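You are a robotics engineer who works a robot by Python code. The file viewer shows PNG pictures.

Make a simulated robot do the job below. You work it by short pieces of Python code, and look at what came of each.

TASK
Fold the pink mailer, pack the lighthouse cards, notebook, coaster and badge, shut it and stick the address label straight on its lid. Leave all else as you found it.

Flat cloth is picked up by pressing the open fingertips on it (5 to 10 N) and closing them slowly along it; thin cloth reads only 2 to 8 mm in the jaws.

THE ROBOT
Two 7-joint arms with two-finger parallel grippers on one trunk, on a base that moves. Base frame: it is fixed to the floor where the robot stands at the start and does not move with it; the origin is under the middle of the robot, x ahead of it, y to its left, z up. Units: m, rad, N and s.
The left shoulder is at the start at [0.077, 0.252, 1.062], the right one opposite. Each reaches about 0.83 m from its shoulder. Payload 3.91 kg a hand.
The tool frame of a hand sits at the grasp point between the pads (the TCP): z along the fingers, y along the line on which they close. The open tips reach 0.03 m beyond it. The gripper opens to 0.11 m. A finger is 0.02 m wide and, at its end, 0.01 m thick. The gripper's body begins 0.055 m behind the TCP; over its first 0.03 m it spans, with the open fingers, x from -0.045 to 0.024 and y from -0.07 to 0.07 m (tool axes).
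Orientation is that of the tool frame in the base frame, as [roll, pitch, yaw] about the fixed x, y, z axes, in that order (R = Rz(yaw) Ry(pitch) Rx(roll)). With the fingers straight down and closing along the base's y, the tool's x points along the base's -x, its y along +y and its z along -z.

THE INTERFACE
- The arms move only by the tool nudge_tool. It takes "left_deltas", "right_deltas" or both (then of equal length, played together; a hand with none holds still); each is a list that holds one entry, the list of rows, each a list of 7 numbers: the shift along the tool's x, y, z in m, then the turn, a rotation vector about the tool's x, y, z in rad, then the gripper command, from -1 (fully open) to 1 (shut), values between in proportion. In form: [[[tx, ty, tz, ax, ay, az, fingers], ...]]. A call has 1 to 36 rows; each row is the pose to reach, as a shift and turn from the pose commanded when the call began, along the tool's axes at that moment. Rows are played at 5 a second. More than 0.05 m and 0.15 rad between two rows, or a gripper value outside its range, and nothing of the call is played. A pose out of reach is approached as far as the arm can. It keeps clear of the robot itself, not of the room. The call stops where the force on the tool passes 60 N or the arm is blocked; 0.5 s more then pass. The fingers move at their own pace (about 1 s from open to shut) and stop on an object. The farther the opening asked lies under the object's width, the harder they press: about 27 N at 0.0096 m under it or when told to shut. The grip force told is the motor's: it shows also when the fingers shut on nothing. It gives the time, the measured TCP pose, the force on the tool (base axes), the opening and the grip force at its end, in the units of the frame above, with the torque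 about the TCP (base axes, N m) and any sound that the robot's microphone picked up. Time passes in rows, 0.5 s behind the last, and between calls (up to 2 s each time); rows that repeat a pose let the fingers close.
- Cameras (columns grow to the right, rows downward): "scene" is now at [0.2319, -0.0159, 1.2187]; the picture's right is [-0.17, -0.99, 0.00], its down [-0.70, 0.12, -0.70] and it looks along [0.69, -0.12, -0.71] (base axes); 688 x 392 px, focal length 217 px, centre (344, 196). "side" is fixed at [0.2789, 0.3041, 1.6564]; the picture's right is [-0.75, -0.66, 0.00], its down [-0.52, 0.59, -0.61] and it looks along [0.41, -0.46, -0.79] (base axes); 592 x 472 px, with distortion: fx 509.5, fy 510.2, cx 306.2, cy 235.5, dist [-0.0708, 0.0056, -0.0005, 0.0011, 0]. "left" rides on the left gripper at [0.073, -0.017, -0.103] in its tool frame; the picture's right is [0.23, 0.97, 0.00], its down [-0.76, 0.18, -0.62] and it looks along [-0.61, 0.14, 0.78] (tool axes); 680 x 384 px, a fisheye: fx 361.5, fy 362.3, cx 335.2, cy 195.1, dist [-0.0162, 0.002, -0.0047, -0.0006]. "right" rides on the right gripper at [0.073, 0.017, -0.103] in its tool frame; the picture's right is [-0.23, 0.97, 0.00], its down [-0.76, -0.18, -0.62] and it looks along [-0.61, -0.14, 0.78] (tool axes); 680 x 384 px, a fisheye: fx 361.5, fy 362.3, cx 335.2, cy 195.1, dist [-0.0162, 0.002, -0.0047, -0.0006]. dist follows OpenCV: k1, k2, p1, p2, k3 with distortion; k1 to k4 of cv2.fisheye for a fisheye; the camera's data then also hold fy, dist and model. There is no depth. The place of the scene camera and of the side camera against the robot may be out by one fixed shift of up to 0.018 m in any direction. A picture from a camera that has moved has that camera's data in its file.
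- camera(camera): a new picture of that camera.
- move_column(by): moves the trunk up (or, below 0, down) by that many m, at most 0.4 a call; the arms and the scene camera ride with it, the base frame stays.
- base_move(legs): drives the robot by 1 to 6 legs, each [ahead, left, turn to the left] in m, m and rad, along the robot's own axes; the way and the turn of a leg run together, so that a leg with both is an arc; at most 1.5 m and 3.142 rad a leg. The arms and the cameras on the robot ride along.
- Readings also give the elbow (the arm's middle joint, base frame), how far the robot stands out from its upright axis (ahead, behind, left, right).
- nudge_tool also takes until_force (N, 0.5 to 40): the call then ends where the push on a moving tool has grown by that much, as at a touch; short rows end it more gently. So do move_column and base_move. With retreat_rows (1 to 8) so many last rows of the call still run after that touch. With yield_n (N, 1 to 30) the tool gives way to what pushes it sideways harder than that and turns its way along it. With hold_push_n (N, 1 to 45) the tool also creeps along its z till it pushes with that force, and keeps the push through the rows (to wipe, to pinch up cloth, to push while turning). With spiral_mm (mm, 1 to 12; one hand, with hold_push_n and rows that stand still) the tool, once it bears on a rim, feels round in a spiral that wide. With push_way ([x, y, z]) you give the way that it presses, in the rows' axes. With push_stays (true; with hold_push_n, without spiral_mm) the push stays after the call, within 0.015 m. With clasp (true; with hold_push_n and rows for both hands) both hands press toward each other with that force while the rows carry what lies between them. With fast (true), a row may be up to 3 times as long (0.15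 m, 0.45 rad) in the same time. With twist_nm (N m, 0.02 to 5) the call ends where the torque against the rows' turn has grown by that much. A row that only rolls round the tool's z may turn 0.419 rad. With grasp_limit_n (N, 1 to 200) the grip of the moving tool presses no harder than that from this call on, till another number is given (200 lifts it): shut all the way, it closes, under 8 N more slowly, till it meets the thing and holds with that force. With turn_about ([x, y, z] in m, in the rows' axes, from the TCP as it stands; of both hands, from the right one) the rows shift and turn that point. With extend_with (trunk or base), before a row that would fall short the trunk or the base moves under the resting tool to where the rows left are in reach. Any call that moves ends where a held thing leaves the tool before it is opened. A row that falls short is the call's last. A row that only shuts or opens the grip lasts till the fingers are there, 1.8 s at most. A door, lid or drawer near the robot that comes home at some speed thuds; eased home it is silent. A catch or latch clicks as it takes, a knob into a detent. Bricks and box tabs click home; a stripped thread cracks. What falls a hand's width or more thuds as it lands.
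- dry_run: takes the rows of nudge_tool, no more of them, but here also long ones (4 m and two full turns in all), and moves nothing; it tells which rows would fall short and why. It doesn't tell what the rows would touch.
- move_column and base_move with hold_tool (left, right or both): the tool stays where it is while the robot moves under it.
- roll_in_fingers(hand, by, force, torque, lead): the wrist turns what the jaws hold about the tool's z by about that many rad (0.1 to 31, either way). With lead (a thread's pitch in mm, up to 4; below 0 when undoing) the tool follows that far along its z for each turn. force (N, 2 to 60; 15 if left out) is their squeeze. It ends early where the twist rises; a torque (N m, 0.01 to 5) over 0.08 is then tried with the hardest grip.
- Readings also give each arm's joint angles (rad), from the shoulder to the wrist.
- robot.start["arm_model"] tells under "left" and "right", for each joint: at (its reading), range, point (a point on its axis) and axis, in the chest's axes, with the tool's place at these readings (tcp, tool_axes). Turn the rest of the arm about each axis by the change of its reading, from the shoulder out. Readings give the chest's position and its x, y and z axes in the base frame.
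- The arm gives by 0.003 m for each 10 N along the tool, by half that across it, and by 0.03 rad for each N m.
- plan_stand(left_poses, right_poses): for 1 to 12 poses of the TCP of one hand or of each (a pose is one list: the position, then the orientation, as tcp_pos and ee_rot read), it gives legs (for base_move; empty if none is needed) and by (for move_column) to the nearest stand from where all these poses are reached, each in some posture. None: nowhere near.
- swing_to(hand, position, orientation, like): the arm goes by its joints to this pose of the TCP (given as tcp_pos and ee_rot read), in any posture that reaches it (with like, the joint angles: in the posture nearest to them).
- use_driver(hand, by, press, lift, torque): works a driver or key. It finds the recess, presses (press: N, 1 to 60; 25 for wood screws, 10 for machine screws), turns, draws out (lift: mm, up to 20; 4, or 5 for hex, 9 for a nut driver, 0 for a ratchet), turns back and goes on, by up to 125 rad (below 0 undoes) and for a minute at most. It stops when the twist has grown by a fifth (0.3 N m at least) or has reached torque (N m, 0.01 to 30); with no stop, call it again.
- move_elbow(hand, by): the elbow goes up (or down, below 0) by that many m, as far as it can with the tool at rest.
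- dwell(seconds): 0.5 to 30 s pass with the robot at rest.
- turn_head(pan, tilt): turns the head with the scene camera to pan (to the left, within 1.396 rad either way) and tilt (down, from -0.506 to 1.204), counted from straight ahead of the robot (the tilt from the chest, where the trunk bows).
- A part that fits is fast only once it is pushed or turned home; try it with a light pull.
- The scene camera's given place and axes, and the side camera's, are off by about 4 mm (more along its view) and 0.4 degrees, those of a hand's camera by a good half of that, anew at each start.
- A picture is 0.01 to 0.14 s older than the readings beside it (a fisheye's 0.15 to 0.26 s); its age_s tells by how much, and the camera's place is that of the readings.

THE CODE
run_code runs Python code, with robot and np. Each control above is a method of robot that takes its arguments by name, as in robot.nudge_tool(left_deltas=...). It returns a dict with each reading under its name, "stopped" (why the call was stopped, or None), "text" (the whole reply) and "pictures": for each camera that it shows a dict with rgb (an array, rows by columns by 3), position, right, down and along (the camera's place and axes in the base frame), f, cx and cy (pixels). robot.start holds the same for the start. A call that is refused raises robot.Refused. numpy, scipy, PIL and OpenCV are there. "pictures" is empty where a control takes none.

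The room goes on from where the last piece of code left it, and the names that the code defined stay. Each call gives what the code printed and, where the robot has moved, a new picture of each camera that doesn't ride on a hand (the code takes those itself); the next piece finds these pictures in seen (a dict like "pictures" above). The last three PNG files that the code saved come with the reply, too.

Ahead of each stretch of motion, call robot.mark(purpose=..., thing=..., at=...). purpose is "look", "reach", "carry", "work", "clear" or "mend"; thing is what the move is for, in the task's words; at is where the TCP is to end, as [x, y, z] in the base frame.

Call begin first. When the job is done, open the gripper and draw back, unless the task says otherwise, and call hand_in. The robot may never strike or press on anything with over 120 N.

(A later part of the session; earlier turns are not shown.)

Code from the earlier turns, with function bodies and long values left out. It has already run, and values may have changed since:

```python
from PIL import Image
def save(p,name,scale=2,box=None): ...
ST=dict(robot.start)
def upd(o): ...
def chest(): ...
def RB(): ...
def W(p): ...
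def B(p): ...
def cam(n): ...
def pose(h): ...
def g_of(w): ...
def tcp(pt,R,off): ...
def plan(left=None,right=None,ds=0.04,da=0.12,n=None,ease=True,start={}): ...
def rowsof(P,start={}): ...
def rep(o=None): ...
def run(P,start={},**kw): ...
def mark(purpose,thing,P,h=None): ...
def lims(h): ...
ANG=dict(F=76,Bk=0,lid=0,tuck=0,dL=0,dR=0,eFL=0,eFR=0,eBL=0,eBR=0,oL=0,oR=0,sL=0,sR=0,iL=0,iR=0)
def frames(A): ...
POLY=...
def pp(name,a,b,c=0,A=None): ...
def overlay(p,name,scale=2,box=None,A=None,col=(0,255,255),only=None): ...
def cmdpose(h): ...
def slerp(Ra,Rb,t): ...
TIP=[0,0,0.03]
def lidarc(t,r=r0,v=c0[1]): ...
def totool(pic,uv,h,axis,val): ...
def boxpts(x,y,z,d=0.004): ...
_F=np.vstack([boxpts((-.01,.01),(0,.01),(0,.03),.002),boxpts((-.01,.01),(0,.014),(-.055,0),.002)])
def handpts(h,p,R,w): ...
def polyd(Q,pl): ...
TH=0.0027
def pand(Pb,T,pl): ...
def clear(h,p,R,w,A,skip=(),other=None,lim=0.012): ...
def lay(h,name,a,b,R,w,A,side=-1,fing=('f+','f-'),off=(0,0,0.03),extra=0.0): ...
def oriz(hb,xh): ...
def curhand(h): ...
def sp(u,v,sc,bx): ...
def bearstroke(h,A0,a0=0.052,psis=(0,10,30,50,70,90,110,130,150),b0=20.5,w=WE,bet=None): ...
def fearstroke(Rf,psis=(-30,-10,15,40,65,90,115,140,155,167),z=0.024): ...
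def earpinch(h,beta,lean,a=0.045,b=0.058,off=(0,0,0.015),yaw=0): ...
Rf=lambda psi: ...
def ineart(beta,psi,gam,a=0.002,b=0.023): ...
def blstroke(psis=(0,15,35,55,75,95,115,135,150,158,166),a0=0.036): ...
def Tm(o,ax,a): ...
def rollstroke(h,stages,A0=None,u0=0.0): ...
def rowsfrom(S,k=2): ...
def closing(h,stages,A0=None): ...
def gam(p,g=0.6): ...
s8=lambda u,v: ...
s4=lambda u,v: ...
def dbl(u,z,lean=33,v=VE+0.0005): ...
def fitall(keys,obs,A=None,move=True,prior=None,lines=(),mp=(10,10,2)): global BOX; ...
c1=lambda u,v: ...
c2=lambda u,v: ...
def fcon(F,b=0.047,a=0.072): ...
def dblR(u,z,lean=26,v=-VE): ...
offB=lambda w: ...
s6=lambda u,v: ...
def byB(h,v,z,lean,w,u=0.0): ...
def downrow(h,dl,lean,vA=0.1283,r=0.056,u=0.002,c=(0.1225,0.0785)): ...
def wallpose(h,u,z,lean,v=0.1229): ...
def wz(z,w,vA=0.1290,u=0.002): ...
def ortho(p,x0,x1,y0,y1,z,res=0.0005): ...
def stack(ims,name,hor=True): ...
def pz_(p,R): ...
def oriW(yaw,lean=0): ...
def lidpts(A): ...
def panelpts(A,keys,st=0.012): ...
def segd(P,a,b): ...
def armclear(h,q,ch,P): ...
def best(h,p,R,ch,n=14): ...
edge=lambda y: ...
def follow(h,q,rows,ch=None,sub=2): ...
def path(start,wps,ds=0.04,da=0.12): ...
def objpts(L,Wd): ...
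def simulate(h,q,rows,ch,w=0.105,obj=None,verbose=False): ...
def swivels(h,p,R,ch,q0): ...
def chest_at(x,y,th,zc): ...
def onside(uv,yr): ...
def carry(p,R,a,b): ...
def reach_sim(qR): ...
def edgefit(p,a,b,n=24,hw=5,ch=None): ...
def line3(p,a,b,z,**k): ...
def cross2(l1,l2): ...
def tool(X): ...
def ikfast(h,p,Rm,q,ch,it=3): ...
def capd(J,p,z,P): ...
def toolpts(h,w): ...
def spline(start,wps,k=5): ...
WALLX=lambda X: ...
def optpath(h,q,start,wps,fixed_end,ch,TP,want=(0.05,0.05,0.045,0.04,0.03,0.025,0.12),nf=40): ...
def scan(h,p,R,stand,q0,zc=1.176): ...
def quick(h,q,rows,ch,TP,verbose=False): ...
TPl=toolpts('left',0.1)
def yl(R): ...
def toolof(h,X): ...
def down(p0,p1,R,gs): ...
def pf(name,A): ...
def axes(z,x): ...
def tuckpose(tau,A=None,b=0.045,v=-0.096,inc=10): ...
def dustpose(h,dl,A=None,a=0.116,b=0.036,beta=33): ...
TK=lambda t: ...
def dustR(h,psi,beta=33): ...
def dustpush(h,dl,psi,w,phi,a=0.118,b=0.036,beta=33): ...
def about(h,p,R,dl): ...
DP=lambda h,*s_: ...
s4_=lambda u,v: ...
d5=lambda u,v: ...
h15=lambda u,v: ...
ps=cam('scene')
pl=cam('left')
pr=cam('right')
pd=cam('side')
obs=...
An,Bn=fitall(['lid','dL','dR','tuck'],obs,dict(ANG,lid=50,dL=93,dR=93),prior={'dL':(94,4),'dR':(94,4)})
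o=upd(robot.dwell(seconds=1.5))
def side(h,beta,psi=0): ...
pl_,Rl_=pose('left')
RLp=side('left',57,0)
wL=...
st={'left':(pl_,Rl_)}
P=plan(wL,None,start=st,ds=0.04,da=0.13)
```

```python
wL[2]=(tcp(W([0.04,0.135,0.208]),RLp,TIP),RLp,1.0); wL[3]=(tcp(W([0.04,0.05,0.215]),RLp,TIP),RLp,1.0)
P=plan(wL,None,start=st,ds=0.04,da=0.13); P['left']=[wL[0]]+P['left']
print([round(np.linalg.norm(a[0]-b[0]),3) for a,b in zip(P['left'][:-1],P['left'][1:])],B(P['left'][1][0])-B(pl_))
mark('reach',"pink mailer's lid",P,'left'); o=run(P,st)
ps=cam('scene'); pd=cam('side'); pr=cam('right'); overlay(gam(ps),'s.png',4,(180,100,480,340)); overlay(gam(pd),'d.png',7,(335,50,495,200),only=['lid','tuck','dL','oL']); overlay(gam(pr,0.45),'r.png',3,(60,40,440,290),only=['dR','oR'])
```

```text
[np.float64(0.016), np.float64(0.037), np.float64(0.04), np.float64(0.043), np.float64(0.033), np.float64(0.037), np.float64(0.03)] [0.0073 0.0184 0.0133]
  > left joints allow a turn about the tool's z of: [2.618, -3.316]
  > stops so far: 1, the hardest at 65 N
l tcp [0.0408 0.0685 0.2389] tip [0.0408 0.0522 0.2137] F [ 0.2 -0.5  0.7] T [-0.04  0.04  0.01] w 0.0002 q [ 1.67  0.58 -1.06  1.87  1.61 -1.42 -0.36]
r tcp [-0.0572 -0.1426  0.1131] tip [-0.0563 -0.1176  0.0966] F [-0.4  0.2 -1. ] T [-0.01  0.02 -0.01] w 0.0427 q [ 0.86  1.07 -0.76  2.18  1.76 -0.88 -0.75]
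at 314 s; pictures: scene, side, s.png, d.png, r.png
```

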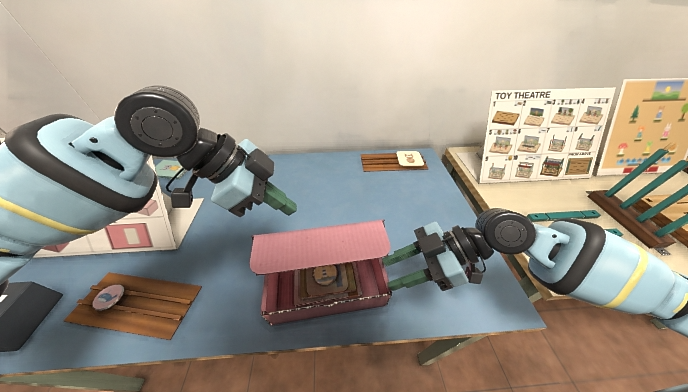

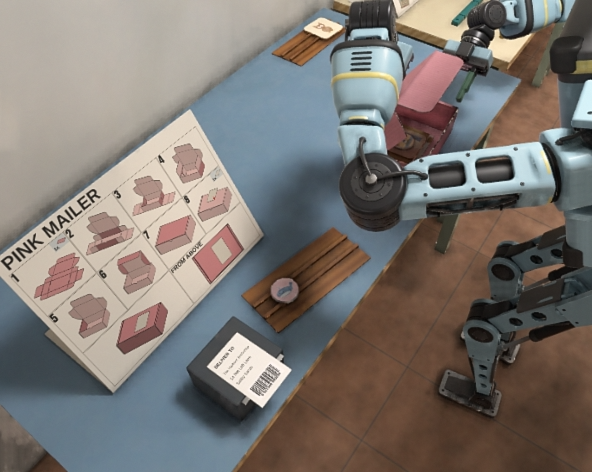

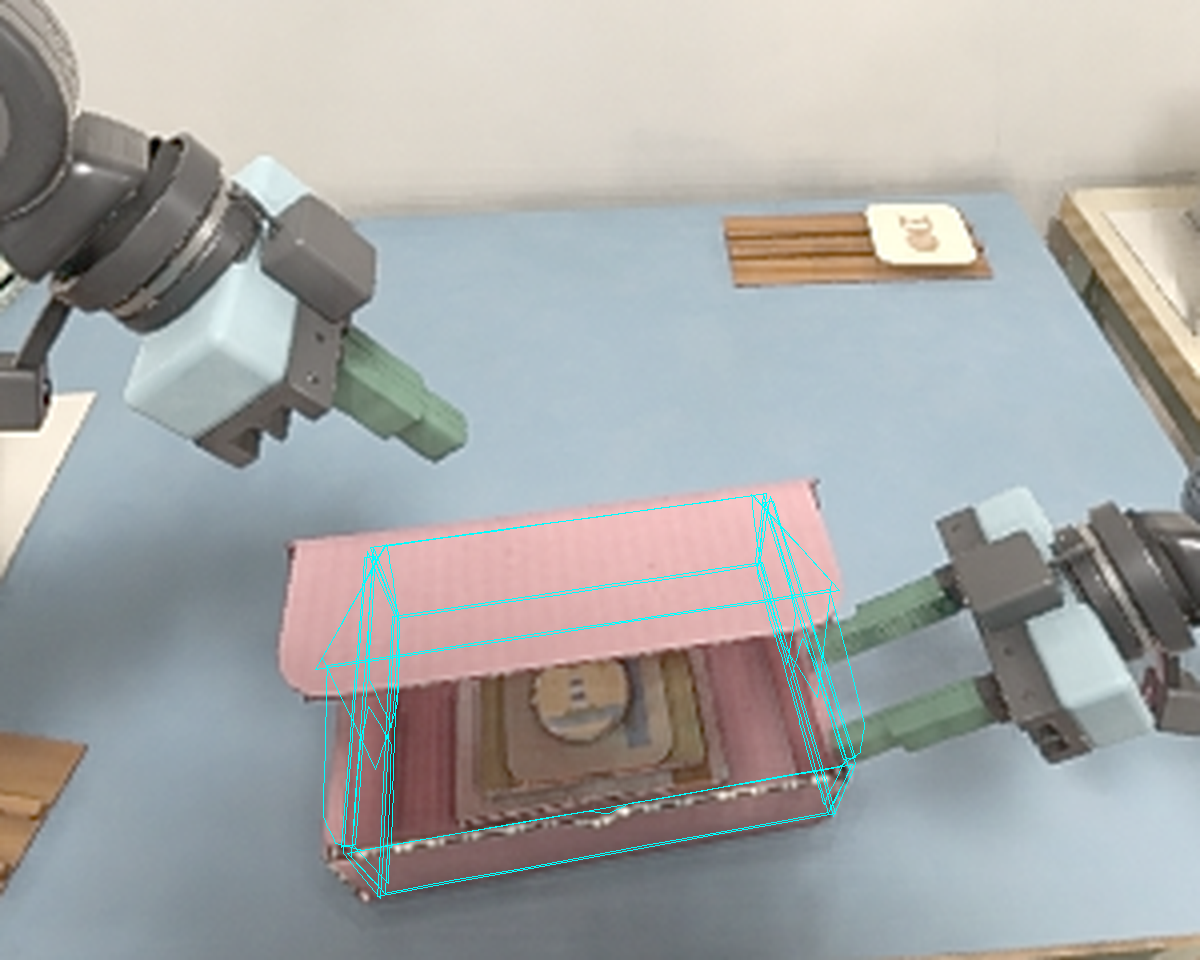

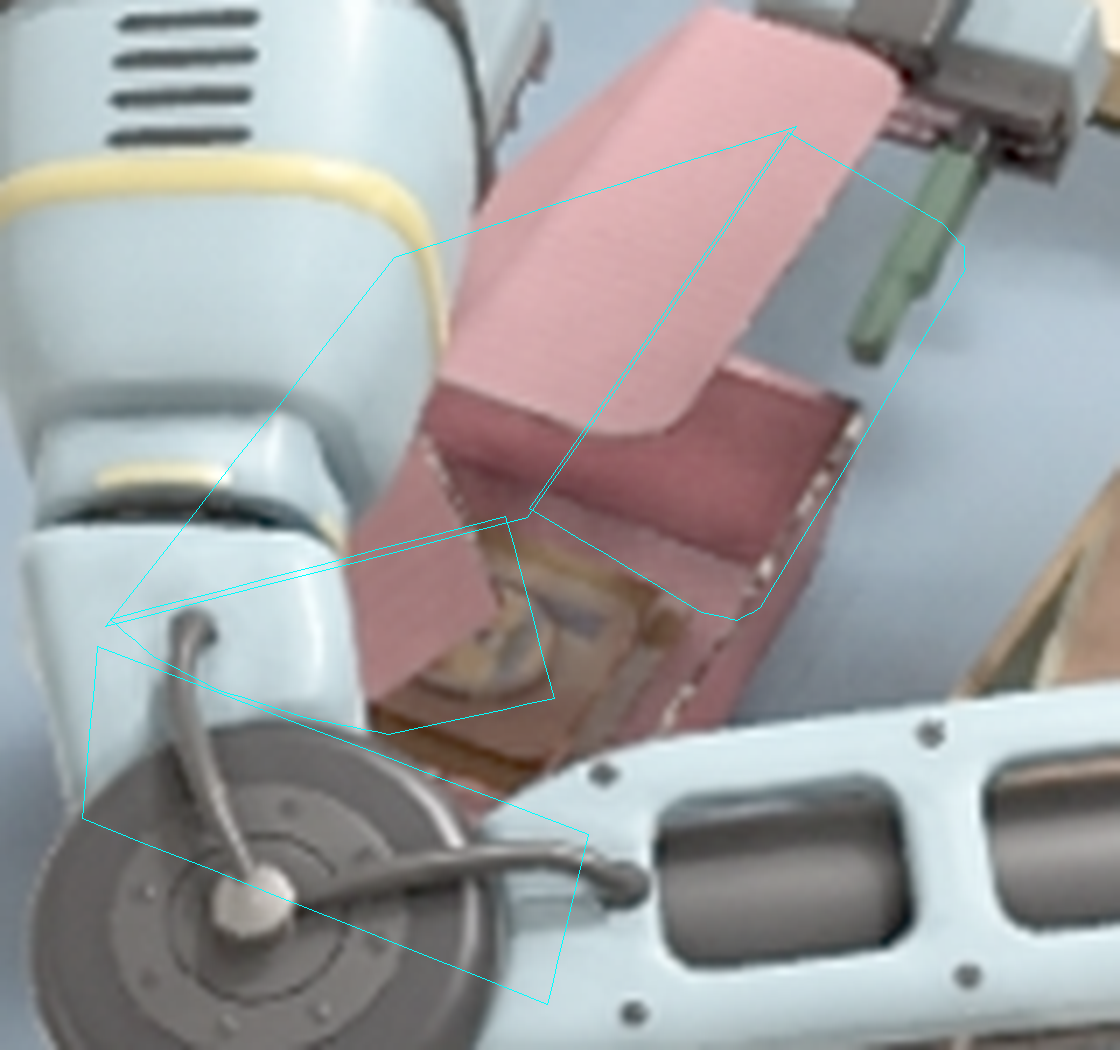

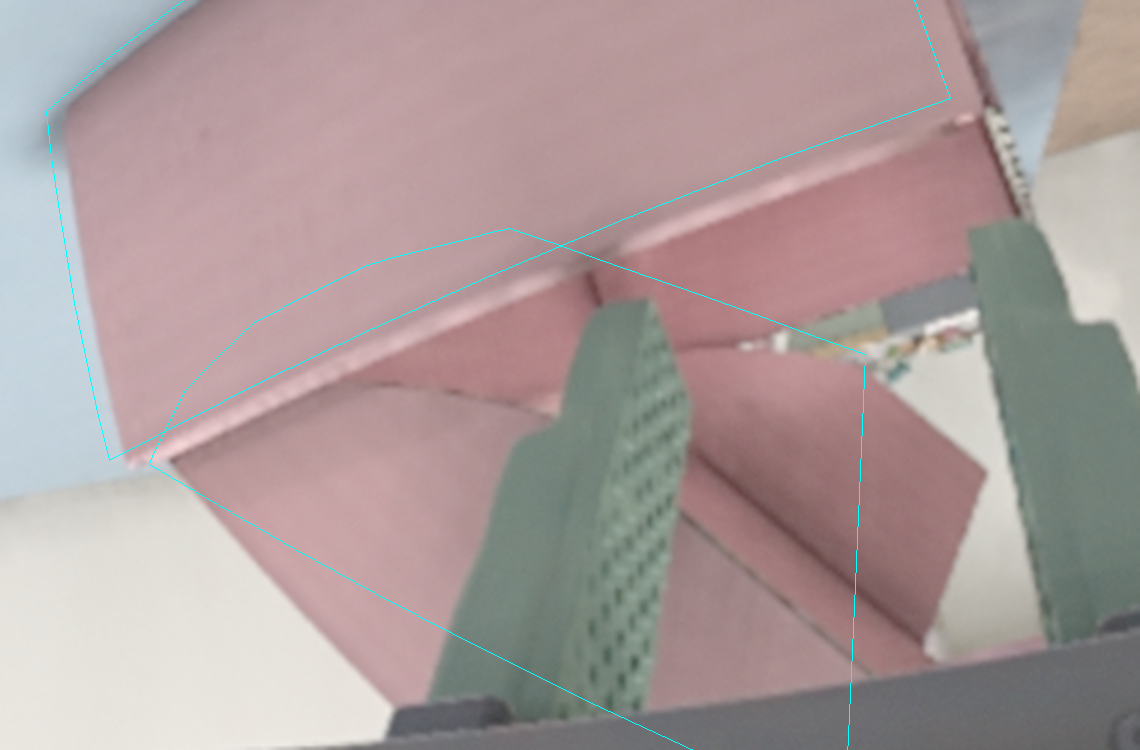

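```python
pl=cam('left'); d7=lambda u,v:sp(u,v,7,(335,50)); r3=lambda u,v:sp(u,v,3,(60,40))
obs=[(pr,('dL',0.134,0.068),r3(987,472)),(pd,('dL',0.134,0.068,-TH/2),d7(500,610)),(pd,('lid',0.1635,-0.1145,-TH),d7(712,6)),
     (ps,('oL',-0.0845,0.0765,-TH),s4_(324,853)),(ps,('oR',-0.0845,-0.0765,-TH),s4_(842,768)),(ps,('base',-0.0845,0.1275,-TH),s4_(365,899)),
     (ps,('lid',0.1635,0.1145,-TH/2),s4_(290,545)),(ps,('lid',0.1635,-0.1145,-TH/2),s4_(817,482)),(ps,('tuck',0.072,0,-TH/2),s4_(572,663)),
     (pr,('oR',0.0845,-0.0765,-TH),r3(128,467)),(pr,('oR',-0.0845,-0.0765,-TH),r3(982,113)),(pd,('oR',-0.0845,-0.0765),d7(860,402))]
lines=[(pr,('dR',0.071,-0.068),('dR',0.134,-0.068),r3(790,605))]
An,Bn=fitall(['lid','dL','dR','tuck'],obs,dict(ANG,lid=38,dL=88,dR=88),lines=lines,prior={'dL':(87,6),'dR':(87,6)})
BOX=Bn; ANG.update(An)
overlay(gam(pl,0.5),'l.png',2); overlay(gam(pr,0.45),'r.png',2); overlay(gam(ps,0.5),'s.png',8,(240,205,405,335))
```

```text
{'lid': 37.5, 'dL': 87.1, 'dR': 83.9, 'tuck': 53.5, 'du': -0.7, 'dv': 6.5, 'da': -1.0} [-1.3 -0.9 -0.1 -0.2 -0.7 -0.5 -1.   0.3  1.3  0.9 -1.1  0.2 -1.2 -0.  -0.9 -0.2 -0.5  0.1 -0.5 -4.1 -2.1 -4.5 -0.1  1.1  0.1  0.  -0.5 -0.1  0.7 -0.5]
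at 314 s; pictures: l.png, r.png, s.png
```

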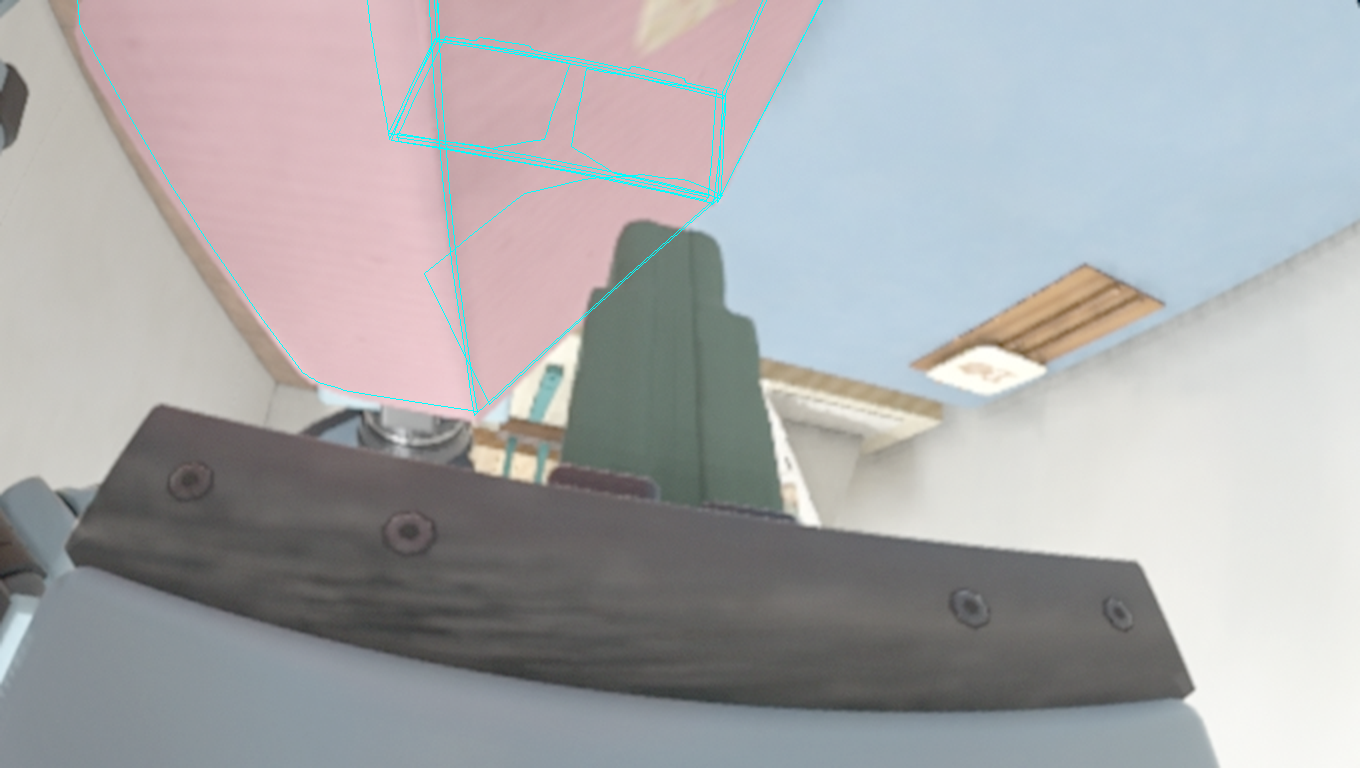

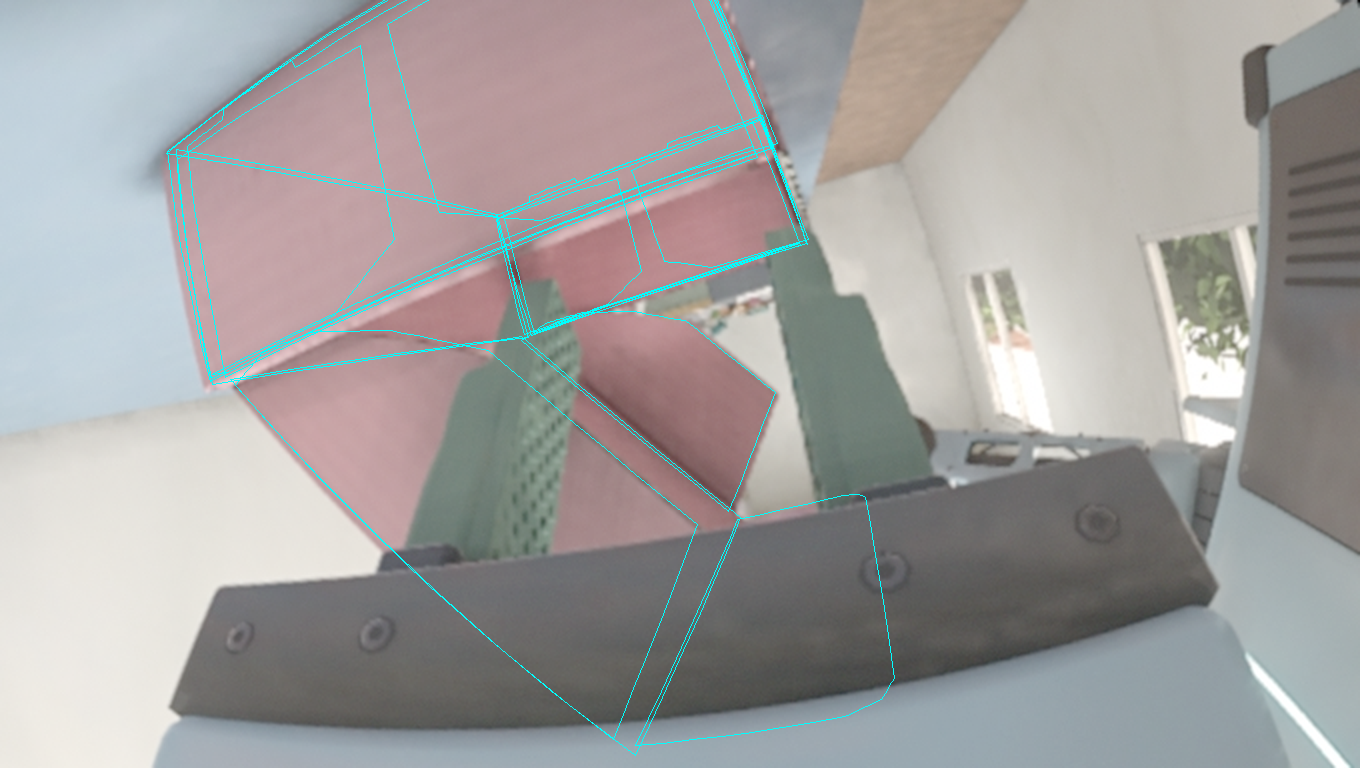

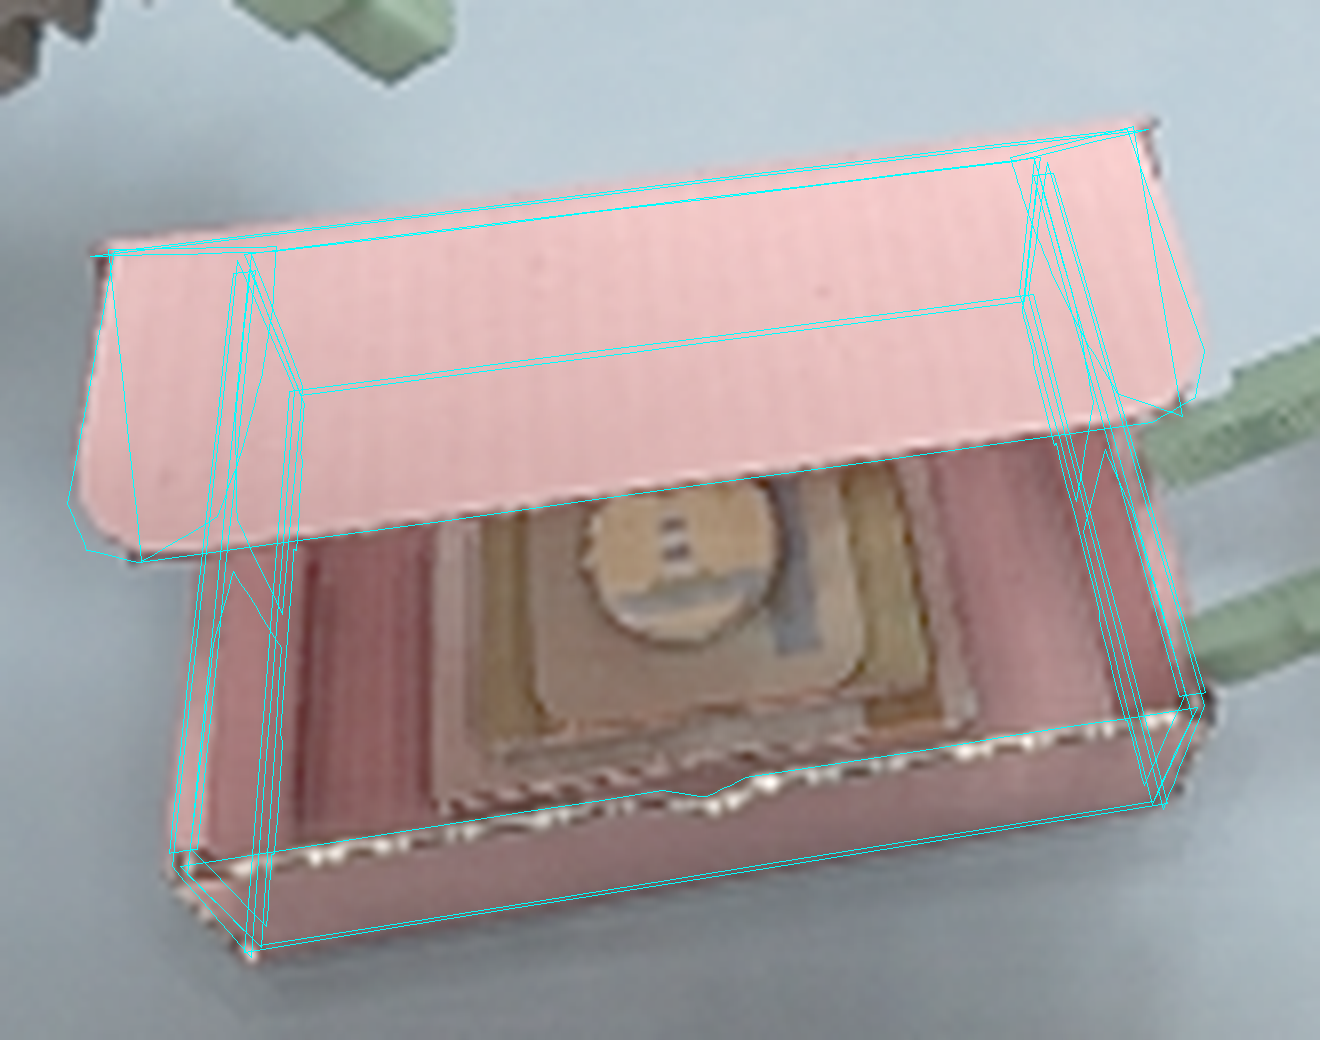

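```python
def AA(phi,tau,d=88): return dict(ANG,lid=180-phi-ANG['Bk'],tuck=tau,dL=d,dR=d)
def lidtip(phi,a=0.132,v=0.025,extra=0.0,R=None,tau=54): R=R or RLp; return lay('left','lid',a,v,R,0.0,AA(phi,tau),extra=extra),R,1.0
RRt=oriz([-np.sin(np.radians(17)),-0.05,np.cos(np.radians(17))],[0,-1,0])
def tucktip(phi,tau,b=0.048,v=-0.02,extra=0.0,R=None):
    R=R or RRt; sy=np.sign(RB().inv().apply(R.apply([0,1,0]))[0])
    return lay('right','tuck',b,v,R,0.0,AA(phi,tau),off=(0,sy*0.008,0.029),extra=extra),R,1.0
pr_,Rr_=pose('right'); pl_,Rl_=pose('left'); st={'left':(pl_,Rl_),'right':(pr_,Rr_)}
tt=tucktip(36,54,extra=-0.008)
wR=[(pr_+RB().apply([0,-0.028,0.004]),Rr_,g_of(0.035)),(tcp(W([-0.09,-0.165,0.16]),slerp(Rr_,RRt,0.35),TIP),slerp(Rr_,RRt,0.35),1.0),(tcp(W([-0.108,-0.11,0.205]),slerp(Rr_,RRt,0.75),TIP),slerp(Rr_,RRt,0.75),1.0),(tt[0]+RB().apply([-0.004,-0.015,0.02]),RRt,1.0),tt]
PR=plan(None,wR,start=st,ds=0.036,da=0.12)['right']; n=len(PR)
phis=[55.5,55.5,52,47,42,38,36]+[36]*(n-7)
PL=[(pl_+(lidtip(60)[0]-pl_)*0.6,RLp,1.0),lidtip(57)]+[lidtip(f) for f in phis[2:]]
for i in range(n):
    A=AA(phis[i],54); print(i,B(PL[i][0]).round(3),B(PR[i][0]).round(3),clear('left',*PL[i][:2],0,A,lim=0.012),clear('right',*PR[i][:2],(1-PR[i][2])*0.055,A,lim=0.014,other=('left',*PL[i][:2],0)))
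STB=[(36,t) for t in (58,68,79,90,100,107)]+[(33,110),(30,111),(27,111),(24,109),(21,106)]
for f,t in STB:
    r=tucktip(f,t,b=0.048 if f>=30 else 0.048-(30-f)*0.0006); l=lidtip(f); A=AA(f,t)
    print(f,t,B(r[0]+r[1].apply(TIP)).round(3),'tuck tip',pp('tuck',0.072,0,-TH,A).round(3),clear('right',*r[:2],0,A,lim=0.012,other=('left',*l[:2],0)))
F_=follow('right',ST['right_joint angles'],PR+[tucktip(f,t) for f,t in STB],None,1); print([round(np.minimum(q-lims('right')[:,0],lims('right')[:,1]-q).min(),2) for q,_,_ in F_],max(e for _,e,_ in F_))
print(robot.dry_run(**rowsof({'left':PL+[lidtip(f) for f,t in STB],'right':PR+[tucktip(f,t) for f,t in STB]},st))['text'])
```

```text
0 [0.036 0.05  0.229] [-0.054 -0.175  0.117] {} {}
1 [0.026 0.041 0.219] [-0.064 -0.179  0.134] {'f-/lid': 4} {}
2 [0.016 0.041 0.213] [-0.076 -0.181  0.155] {'f+/lid': 9, 'f-/lid': 1} {}
3 [0.006 0.041 0.206] [-0.089 -0.183  0.178] {'f+/lid': 8, 'f-/lid': 1} {}
4 [-0.003  0.041  0.198] [-0.098 -0.168  0.195] {'f+/lid': 8, 'f-/lid': 1} {}
5 [-0.009  0.041  0.192] [-0.105 -0.147  0.211] {'f+/lid': 7, 'f-/lid': 1} {}
6 [-0.013  0.041  0.188] [-0.112 -0.126  0.227] {'f+/lid': 7, 'f-/lid': 1} {}
7 [-0.013  0.041  0.188] [-0.114 -0.098  0.228] {'f+/lid': 7, 'f-/lid': 1} {}
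8 [-0.013  0.041  0.188] [-0.114 -0.065  0.22 ] {'f+/lid': 7, 'f-/lid': 1} {}
9 [-0.013  0.041  0.188] [-0.114 -0.037  0.213] {'f+/lid': 7, 'f-/lid': 1} {'other': 39}
10 [-0.013  0.041  0.188] [-0.11  -0.021  0.193] {'f+/lid': 7, 'f-/lid': 1} {'f+/tuck': 10, 'f-/tuck': 10, 'other': 16}
36 58 [-0.098 -0.02   0.153] tuck tip [-0.112  0.     0.146] {'f+/tuck': 3, 'f-/tuck': 2, 'other': 15}
36 68 [-0.095 -0.02   0.146] tuck tip [-0.107  0.     0.135] {'f+/tuck': 5, 'f-/tuck': 2, 'other': 14}
36 79 [-0.09  -0.02   0.138] tuck tip [-0.098  0.     0.124] {'f+/tuck': 6, 'f-/tuck': 2, 'other': 14}
36 90 [-0.083 -0.02   0.132] tuck tip [-0.088  0.     0.114] {'f+/tuck': 8, 'f-/tuck': 2, 'other': 15}
36 100 [-0.077 -0.02   0.127] tuck tip [-0.078  0.     0.108] {'f+/tuck': 9, 'f-/tuck': 1, 'other': 15}
36 107 [-0.071 -0.02   0.124] tuck tip [-0.069  0.     0.104] {'f+/tuck': 9, 'f-/tuck': 1, 'other': 15}
33 110 [-0.071 -0.02   0.116] tuck tip [-0.067  0.     0.095] {'f+/tuck': 10, 'f-/tuck': 1, 'other': 15}
30 111 [-0.073 -0.02   0.107] tuck tip [-0.067  0.     0.087] {'f+/tuck': 10, 'f-/tuck': 1, 'other': 15}
27 111 [-0.074 -0.02   0.101] tuck tip [-0.067  0.     0.079] {'f+/tuck': 10, 'f-/tuck': 1, 'other': 15}
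24 109 [-0.077 -0.02   0.095] tuck tip [-0.069  0.     0.071] {'f+/tuck': 10, 'f-/tuck': 1, 'other': 15}
21 106 [-0.08  -0.02   0.089] tuck tip [-0.073  0.     0.063] {'f+/F': 12, 'f+/tuck': 10, 'f-/tuck': 1, 'other': 15}
[np.float64(0.34), np.float64(0.25), np.float64(0.15), np.float64(0.05), np.float64(0.02), np.float64(0.02), np.float64(0.02), np.float64(0.02), np.float64(0.03), np.float64(0.03), np.float64(0.06), np.float64(0.08), np.float64(0.1), np.float64(0.12), np.float64(0.14), np.float64(0.15), np.float64(0.17), np.float64(0.18), np.float64(0.19), np.float64(0.2), np.float64(0.21), np.float64(0.21)] 0.01497814257586955
right hand would fall short: row 5, 6, 7, 8, 9, 10, 11, 12 (row 5: joint 4 at its end (1 is at the shoulder); short by 0.008 m and 0.035 rad; another posture of the arm reaches the last pose; with extend_with the robot looks for a place from which the rows are in reach)
at 314 s; pictures: scene, side
```

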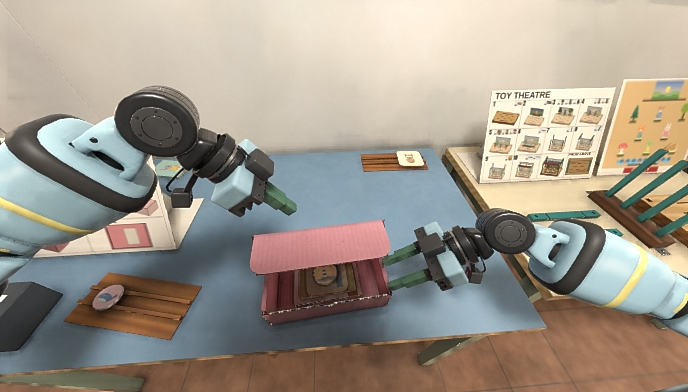

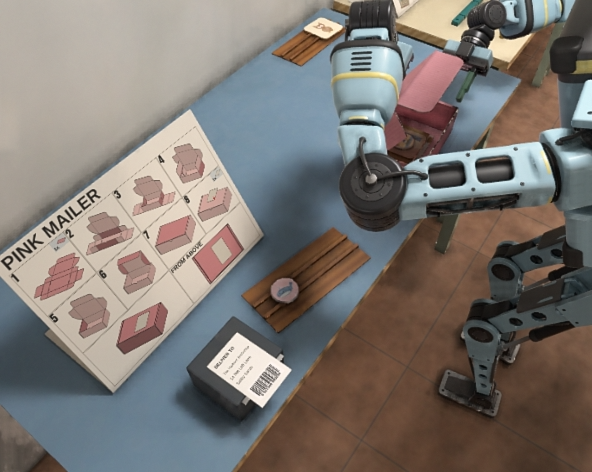

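```python
import inspect
rep()
pS=cam('scene'); pD=cam('side'); pL=cam('left'); pR=cam('right')
save(pS,'a.png',2); save(pD,'b.png',2)
stack([Image.fromarray(gam(pL)['rgb']),Image.fromarray(gam(pR)['rgb'])],'c.png',hor=False)
print(POLY.keys()); print(POLY['tuck'],POLY['lid'],POLY['dL'])
```

```text
> left joints allow a turn about the tool's z of: [2.618, -3.316]
  > stops so far: 1, the hardest at 65 N
l tcp [0.0404 0.0627 0.2389] tip [0.0407 0.0464 0.2137] F [ 0.2 -0.4  0.7] T [-0.04  0.04  0.01] w 0.0002 q [ 1.67  0.58 -1.06  1.87  1.61 -1.42 -0.36]
r tcp [-0.0538 -0.1502  0.1131] tip [-0.0533 -0.1252  0.0966] F [-0.4  0.2 -1. ] T [-0.01  0.02 -0.01] w 0.0427 q [ 0.86  1.07 -0.76  2.18  1.76 -0.88 -0.75]
dict_keys(['base', 'F', 'Bk', 'lid', 'tuck', 'eFL', 'eBL', 'dL', 'oL', 'sL', 'iL', 'eFR', 'eBR', 'dR', 'oR', 'sR', 'iR'])
[(0, -0.11), (0.058, -0.11), (0.068, -0.105), (0.072, -0.095), (0.072, 0.095), (0.068, 0.105), (0.058, 0.11), (0, 0.11)] [(0, -0.1145), (0.1635, -0.1145), (0.1635, 0.1145), (0, 0.1145)] [(0.002, 0), (0.008, 0.018), (0.022, 0.036), (0.045, 0.054), (0.071, 0.068), (0.134, 0.068), (0.156, 0)]
at 314 s; pictures: a.png, b.png, c.png
```

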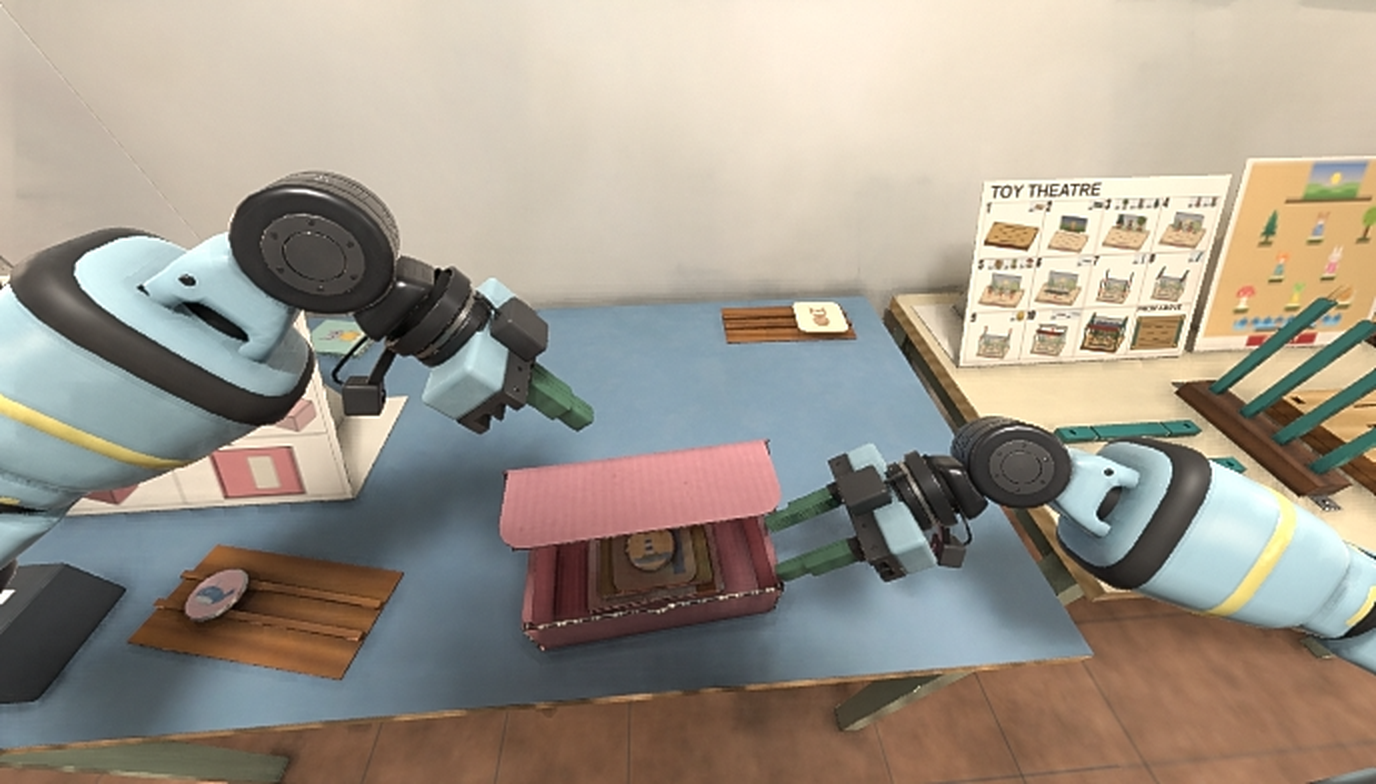

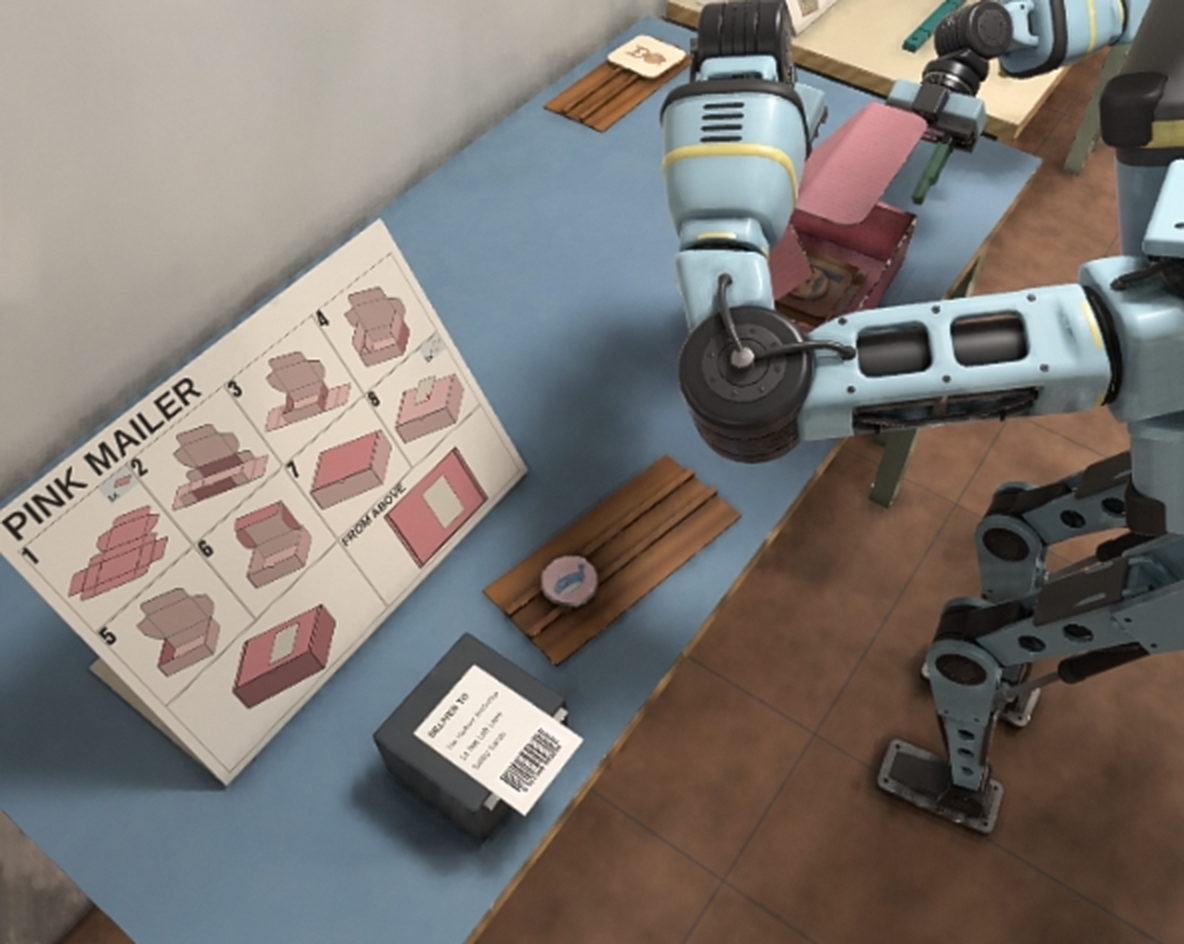

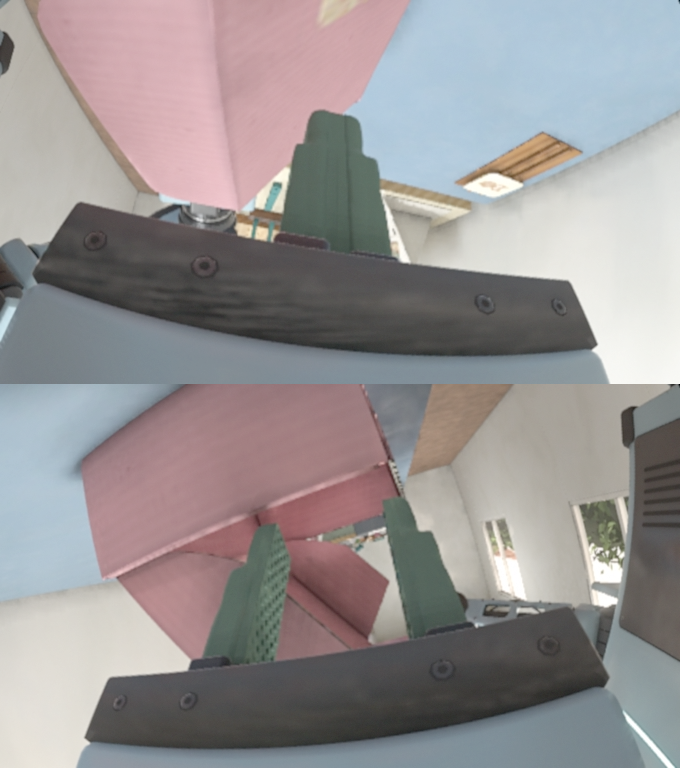

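```python
x0,y0,t0=ST['robot x, y, heading']; print(x0,y0,t0,ST['chest position'])
back=0.08
stA=(x0,y0,t0); stB=(x0-back*np.cos(t0),y0-back*np.sin(t0),t0)
c,Rc=chest(); chB=(c+np.array([stB[0]-x0,stB[1]-y0,0]),Rc)
pr,Rr=carry(*pose('right'),stA,stB); print('right after',B(pr+Rr.apply(TIP)))
print(np.round(_F.min(0),3),np.round(_F.max(0),3))
for zz in np.arange(0.03,-0.06,-0.01): 
    m=abs(_F[:,2]-zz)<0.004; print(round(zz,2),_F[m][:,1].max().round(4),np.abs(_F[m][:,0]).max().round(4))
STB=[(36,58),(36,70),(36,82),(36,95),(36,107),(33,110),(30,111),(27,111),(24,109),(21,106)]
for beta,psi in[(60,30),(55,30),(50,28),(65,35)]:
    R=side('right',beta,psi); print(beta,psi)
    rows=[tucktip(ph,ta,R=R) for ph,ta in STB]
    q0=np.array(ST['right_joint angles'])
    pre=[(pr,Rr),(rows[0][0]+[-0.03,-0.08,0.02],R)]
    f=follow('right',q0,pre+rows,chB,3)
    for (ph,ta),r,ff in zip(STB,rows,f[2:]):
        A=AA(ph,ta); H=handpts('right',r[0],r[1],0); Pb=np.vstack([H['f+'],H['f-']]); d,L,_=pand(Pb,frames(A)['tuck'],POLY['tuck']); k=np.argmin(d)
        l=lidtip(ph,tau=ta)
        if ta in(58,107,111,106): print('  ',ph,ta,B(r[0]+r[1].apply(TIP)),'contact',L[k].round(3),clear('right',r[0],r[1],0,A,skip=(('f','tuck'),),other=('left',l[0],l[1],0)),ff[0].round(2),round(ff[1],4))
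print(lims('right').T)
```

```text
0.2929 -0.6189 0.208 [0.3355, -0.6101, 1.1764]
right after [-0.1333 -0.1271  0.0966]
[-0.01   0.    -0.055] [0.01  0.014 0.03 ]
0.03 0.01 0.01
0.02 0.01 0.01
0.01 0.01 0.01
-0.0 0.014 0.01
-0.01 0.014 0.01
-0.02 0.014 0.01
-0.03 0.014 0.01
-0.04 0.014 0.01
-0.05 0.014 0.01
60 30
   36 58 [-0.0981 -0.0156  0.1585] contact [ 0.052 -0.028 -0.003] {} [ 1.4   0.49 -1.01  2.25  1.04 -1.61  0.45] 0.0
   36 107 [-0.0727 -0.0156  0.1275] contact [ 0.042 -0.013 -0.003] {} [ 1.36  0.5  -1.04  2.16  0.99 -1.52  0.36] 0.0
   30 111 [-0.0751 -0.0156  0.1103] contact [ 0.043 -0.013 -0.003] {} [ 1.32  0.51 -1.06  2.15  0.96 -1.49  0.35] 0.0
   27 111 [-0.077  -0.0156  0.1021] contact [ 0.043 -0.013 -0.003] {} [ 1.31  0.51 -1.07  2.15  0.94 -1.47  0.35] 0.0
   21 106 [-0.0832 -0.0156  0.0863] contact [ 0.043 -0.013 -0.003] {'f+/F': 7, 'f-/F': 7} [ 1.27  0.52 -1.1   2.16  0.9  -1.45  0.35] 0.0
55 30
   36 58 [-0.0984 -0.0155  0.1592] contact [ 0.052 -0.028 -0.003] {} [ 1.35  0.53 -1.    2.3   0.99 -1.52  0.44] 0.0
   36 107 [-0.0722 -0.0155  0.1274] contact [ 0.041 -0.013 -0.003] {} [ 1.31  0.54 -1.03  2.2   0.95 -1.43  0.35] 0.0
   30 111 [-0.0747 -0.0155  0.1103] contact [ 0.042 -0.013 -0.003] {'body/tuck': 12} [ 1.27  0.55 -1.05  2.19  0.91 -1.4   0.34] 0.0
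   27 111 [-0.0767 -0.0155  0.1021] contact [ 0.042 -0.013 -0.003] {'body/lid': 10, 'body/tuck': 10} [ 1.25  0.56 -1.06  2.19  0.89 -1.38  0.33] 0.0
   21 106 [-0.0829 -0.0155  0.0863] contact [ 0.043 -0.013 -0.003] {'f+/F': 6, 'f-/F': 6, 'body/lid': 10, 'body/tuck': 10} [ 1.22  0.56 -1.08  2.2   0.85 -1.36  0.33] 0.0
50 28
   36 58 [-0.0988 -0.0157  0.16  ] contact [ 0.052 -0.027 -0.003] {} [ 1.3   0.58 -0.98  2.33  0.97 -1.41  0.38] 0.0
   36 107 [-0.0717 -0.0157  0.1273] contact [ 0.041 -0.014 -0.003] {} [ 1.25  0.59 -1.    2.22  0.93 -1.32  0.28] 0.0
   30 111 [-0.0743 -0.0157  0.1103] contact [ 0.042 -0.014 -0.003] {'body/lid': 8, 'body/tuck': 7} [ 1.22  0.6  -1.02  2.21  0.9  -1.28  0.27] 0.0
   27 111 [-0.0763 -0.0157  0.1021] contact [ 0.042 -0.014 -0.003] {'body/lid': 6, 'body/tuck': 4} [ 1.2   0.6  -1.03  2.21  0.88 -1.27  0.27] 0.0
   21 106 [-0.0825 -0.0157  0.0863] contact [ 0.042 -0.014 -0.003] {'f+/F': 6, 'f-/F': 6, 'body/lid': 5, 'body/tuck': 4} [ 1.17  0.61 -1.05  2.21  0.84 -1.24  0.27] 0.0
65 35
   36 58 [-0.0974 -0.0151  0.1575] contact [ 0.053 -0.028 -0.003] {} [ 1.46  0.44 -1.06  2.21  1.06 -1.69  0.57] 0.0
   36 107 [-0.0733 -0.0151  0.1278] contact [ 0.043 -0.013 -0.003] {} [ 1.42  0.45 -1.09  2.12  1.   -1.61  0.48] 0.0
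   30 111 [-0.0756 -0.0151  0.1104] contact [ 0.044 -0.013 -0.003] {} [ 1.39  0.46 -1.11  2.12  0.97 -1.58  0.48] 0.0
   27 111 [-0.0775 -0.0151  0.1022] contact [ 0.044 -0.013 -0.003] {} [ 1.37  0.47 -1.12  2.12  0.95 -1.57  0.48] 0.0
   21 106 [-0.0837 -0.0151  0.0863] contact [ 0.044 -0.013 -0.003] {'f+/F': 8, 'f-/F': 8} [ 1.34  0.47 -1.15  2.13  0.91 -1.54  0.48] 0.0
[[-1.1519 -0.4014 -2.5656  0.0349 -2.8623 -2.0071 -3.002 ]
 [ 2.9671  2.5656  2.5656  2.5133  2.8623  2.0071  3.002 ]]
at 314 s; pictures: none, as the robot has not moved
```

```python
robot.mark(purpose='reach',thing='pink mailer',at=[round(float(x),4) for x in pr])
o=upd(robot.base_move(legs=[[-0.08,0,0]],hold_tool='left')); rep(o)
print(ST['robot x, y, heading'],ST['chest position'])
pS=cam('scene'); overlay(pS,'a.png',4,(200,120,460,340))
```

```text
> stops so far: 1, the hardest at 65 N
l tcp [0.0406 0.0617 0.2381] tip [0.0408 0.0454 0.2129] F [-0.7  0.2 -0.5] T [ 0.02  0.03 -0.02] w 0.0002 q [ 1.72  0.46 -1.06  1.52  1.62 -1.46 -0.59]
r tcp [-0.1344 -0.1532  0.1114] tip [-0.134  -0.1281  0.0949] F [ 0.4  0.2 -0.4] T [0.   0.01 0.  ] w 0.0427 q [ 0.86  1.07 -0.76  2.18  1.76 -0.88 -0.75]
[0.2211, -0.6336, 0.202] [0.2573, -0.6272, 1.1752]
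at 316 s; pictures: scene, side, a.png
```

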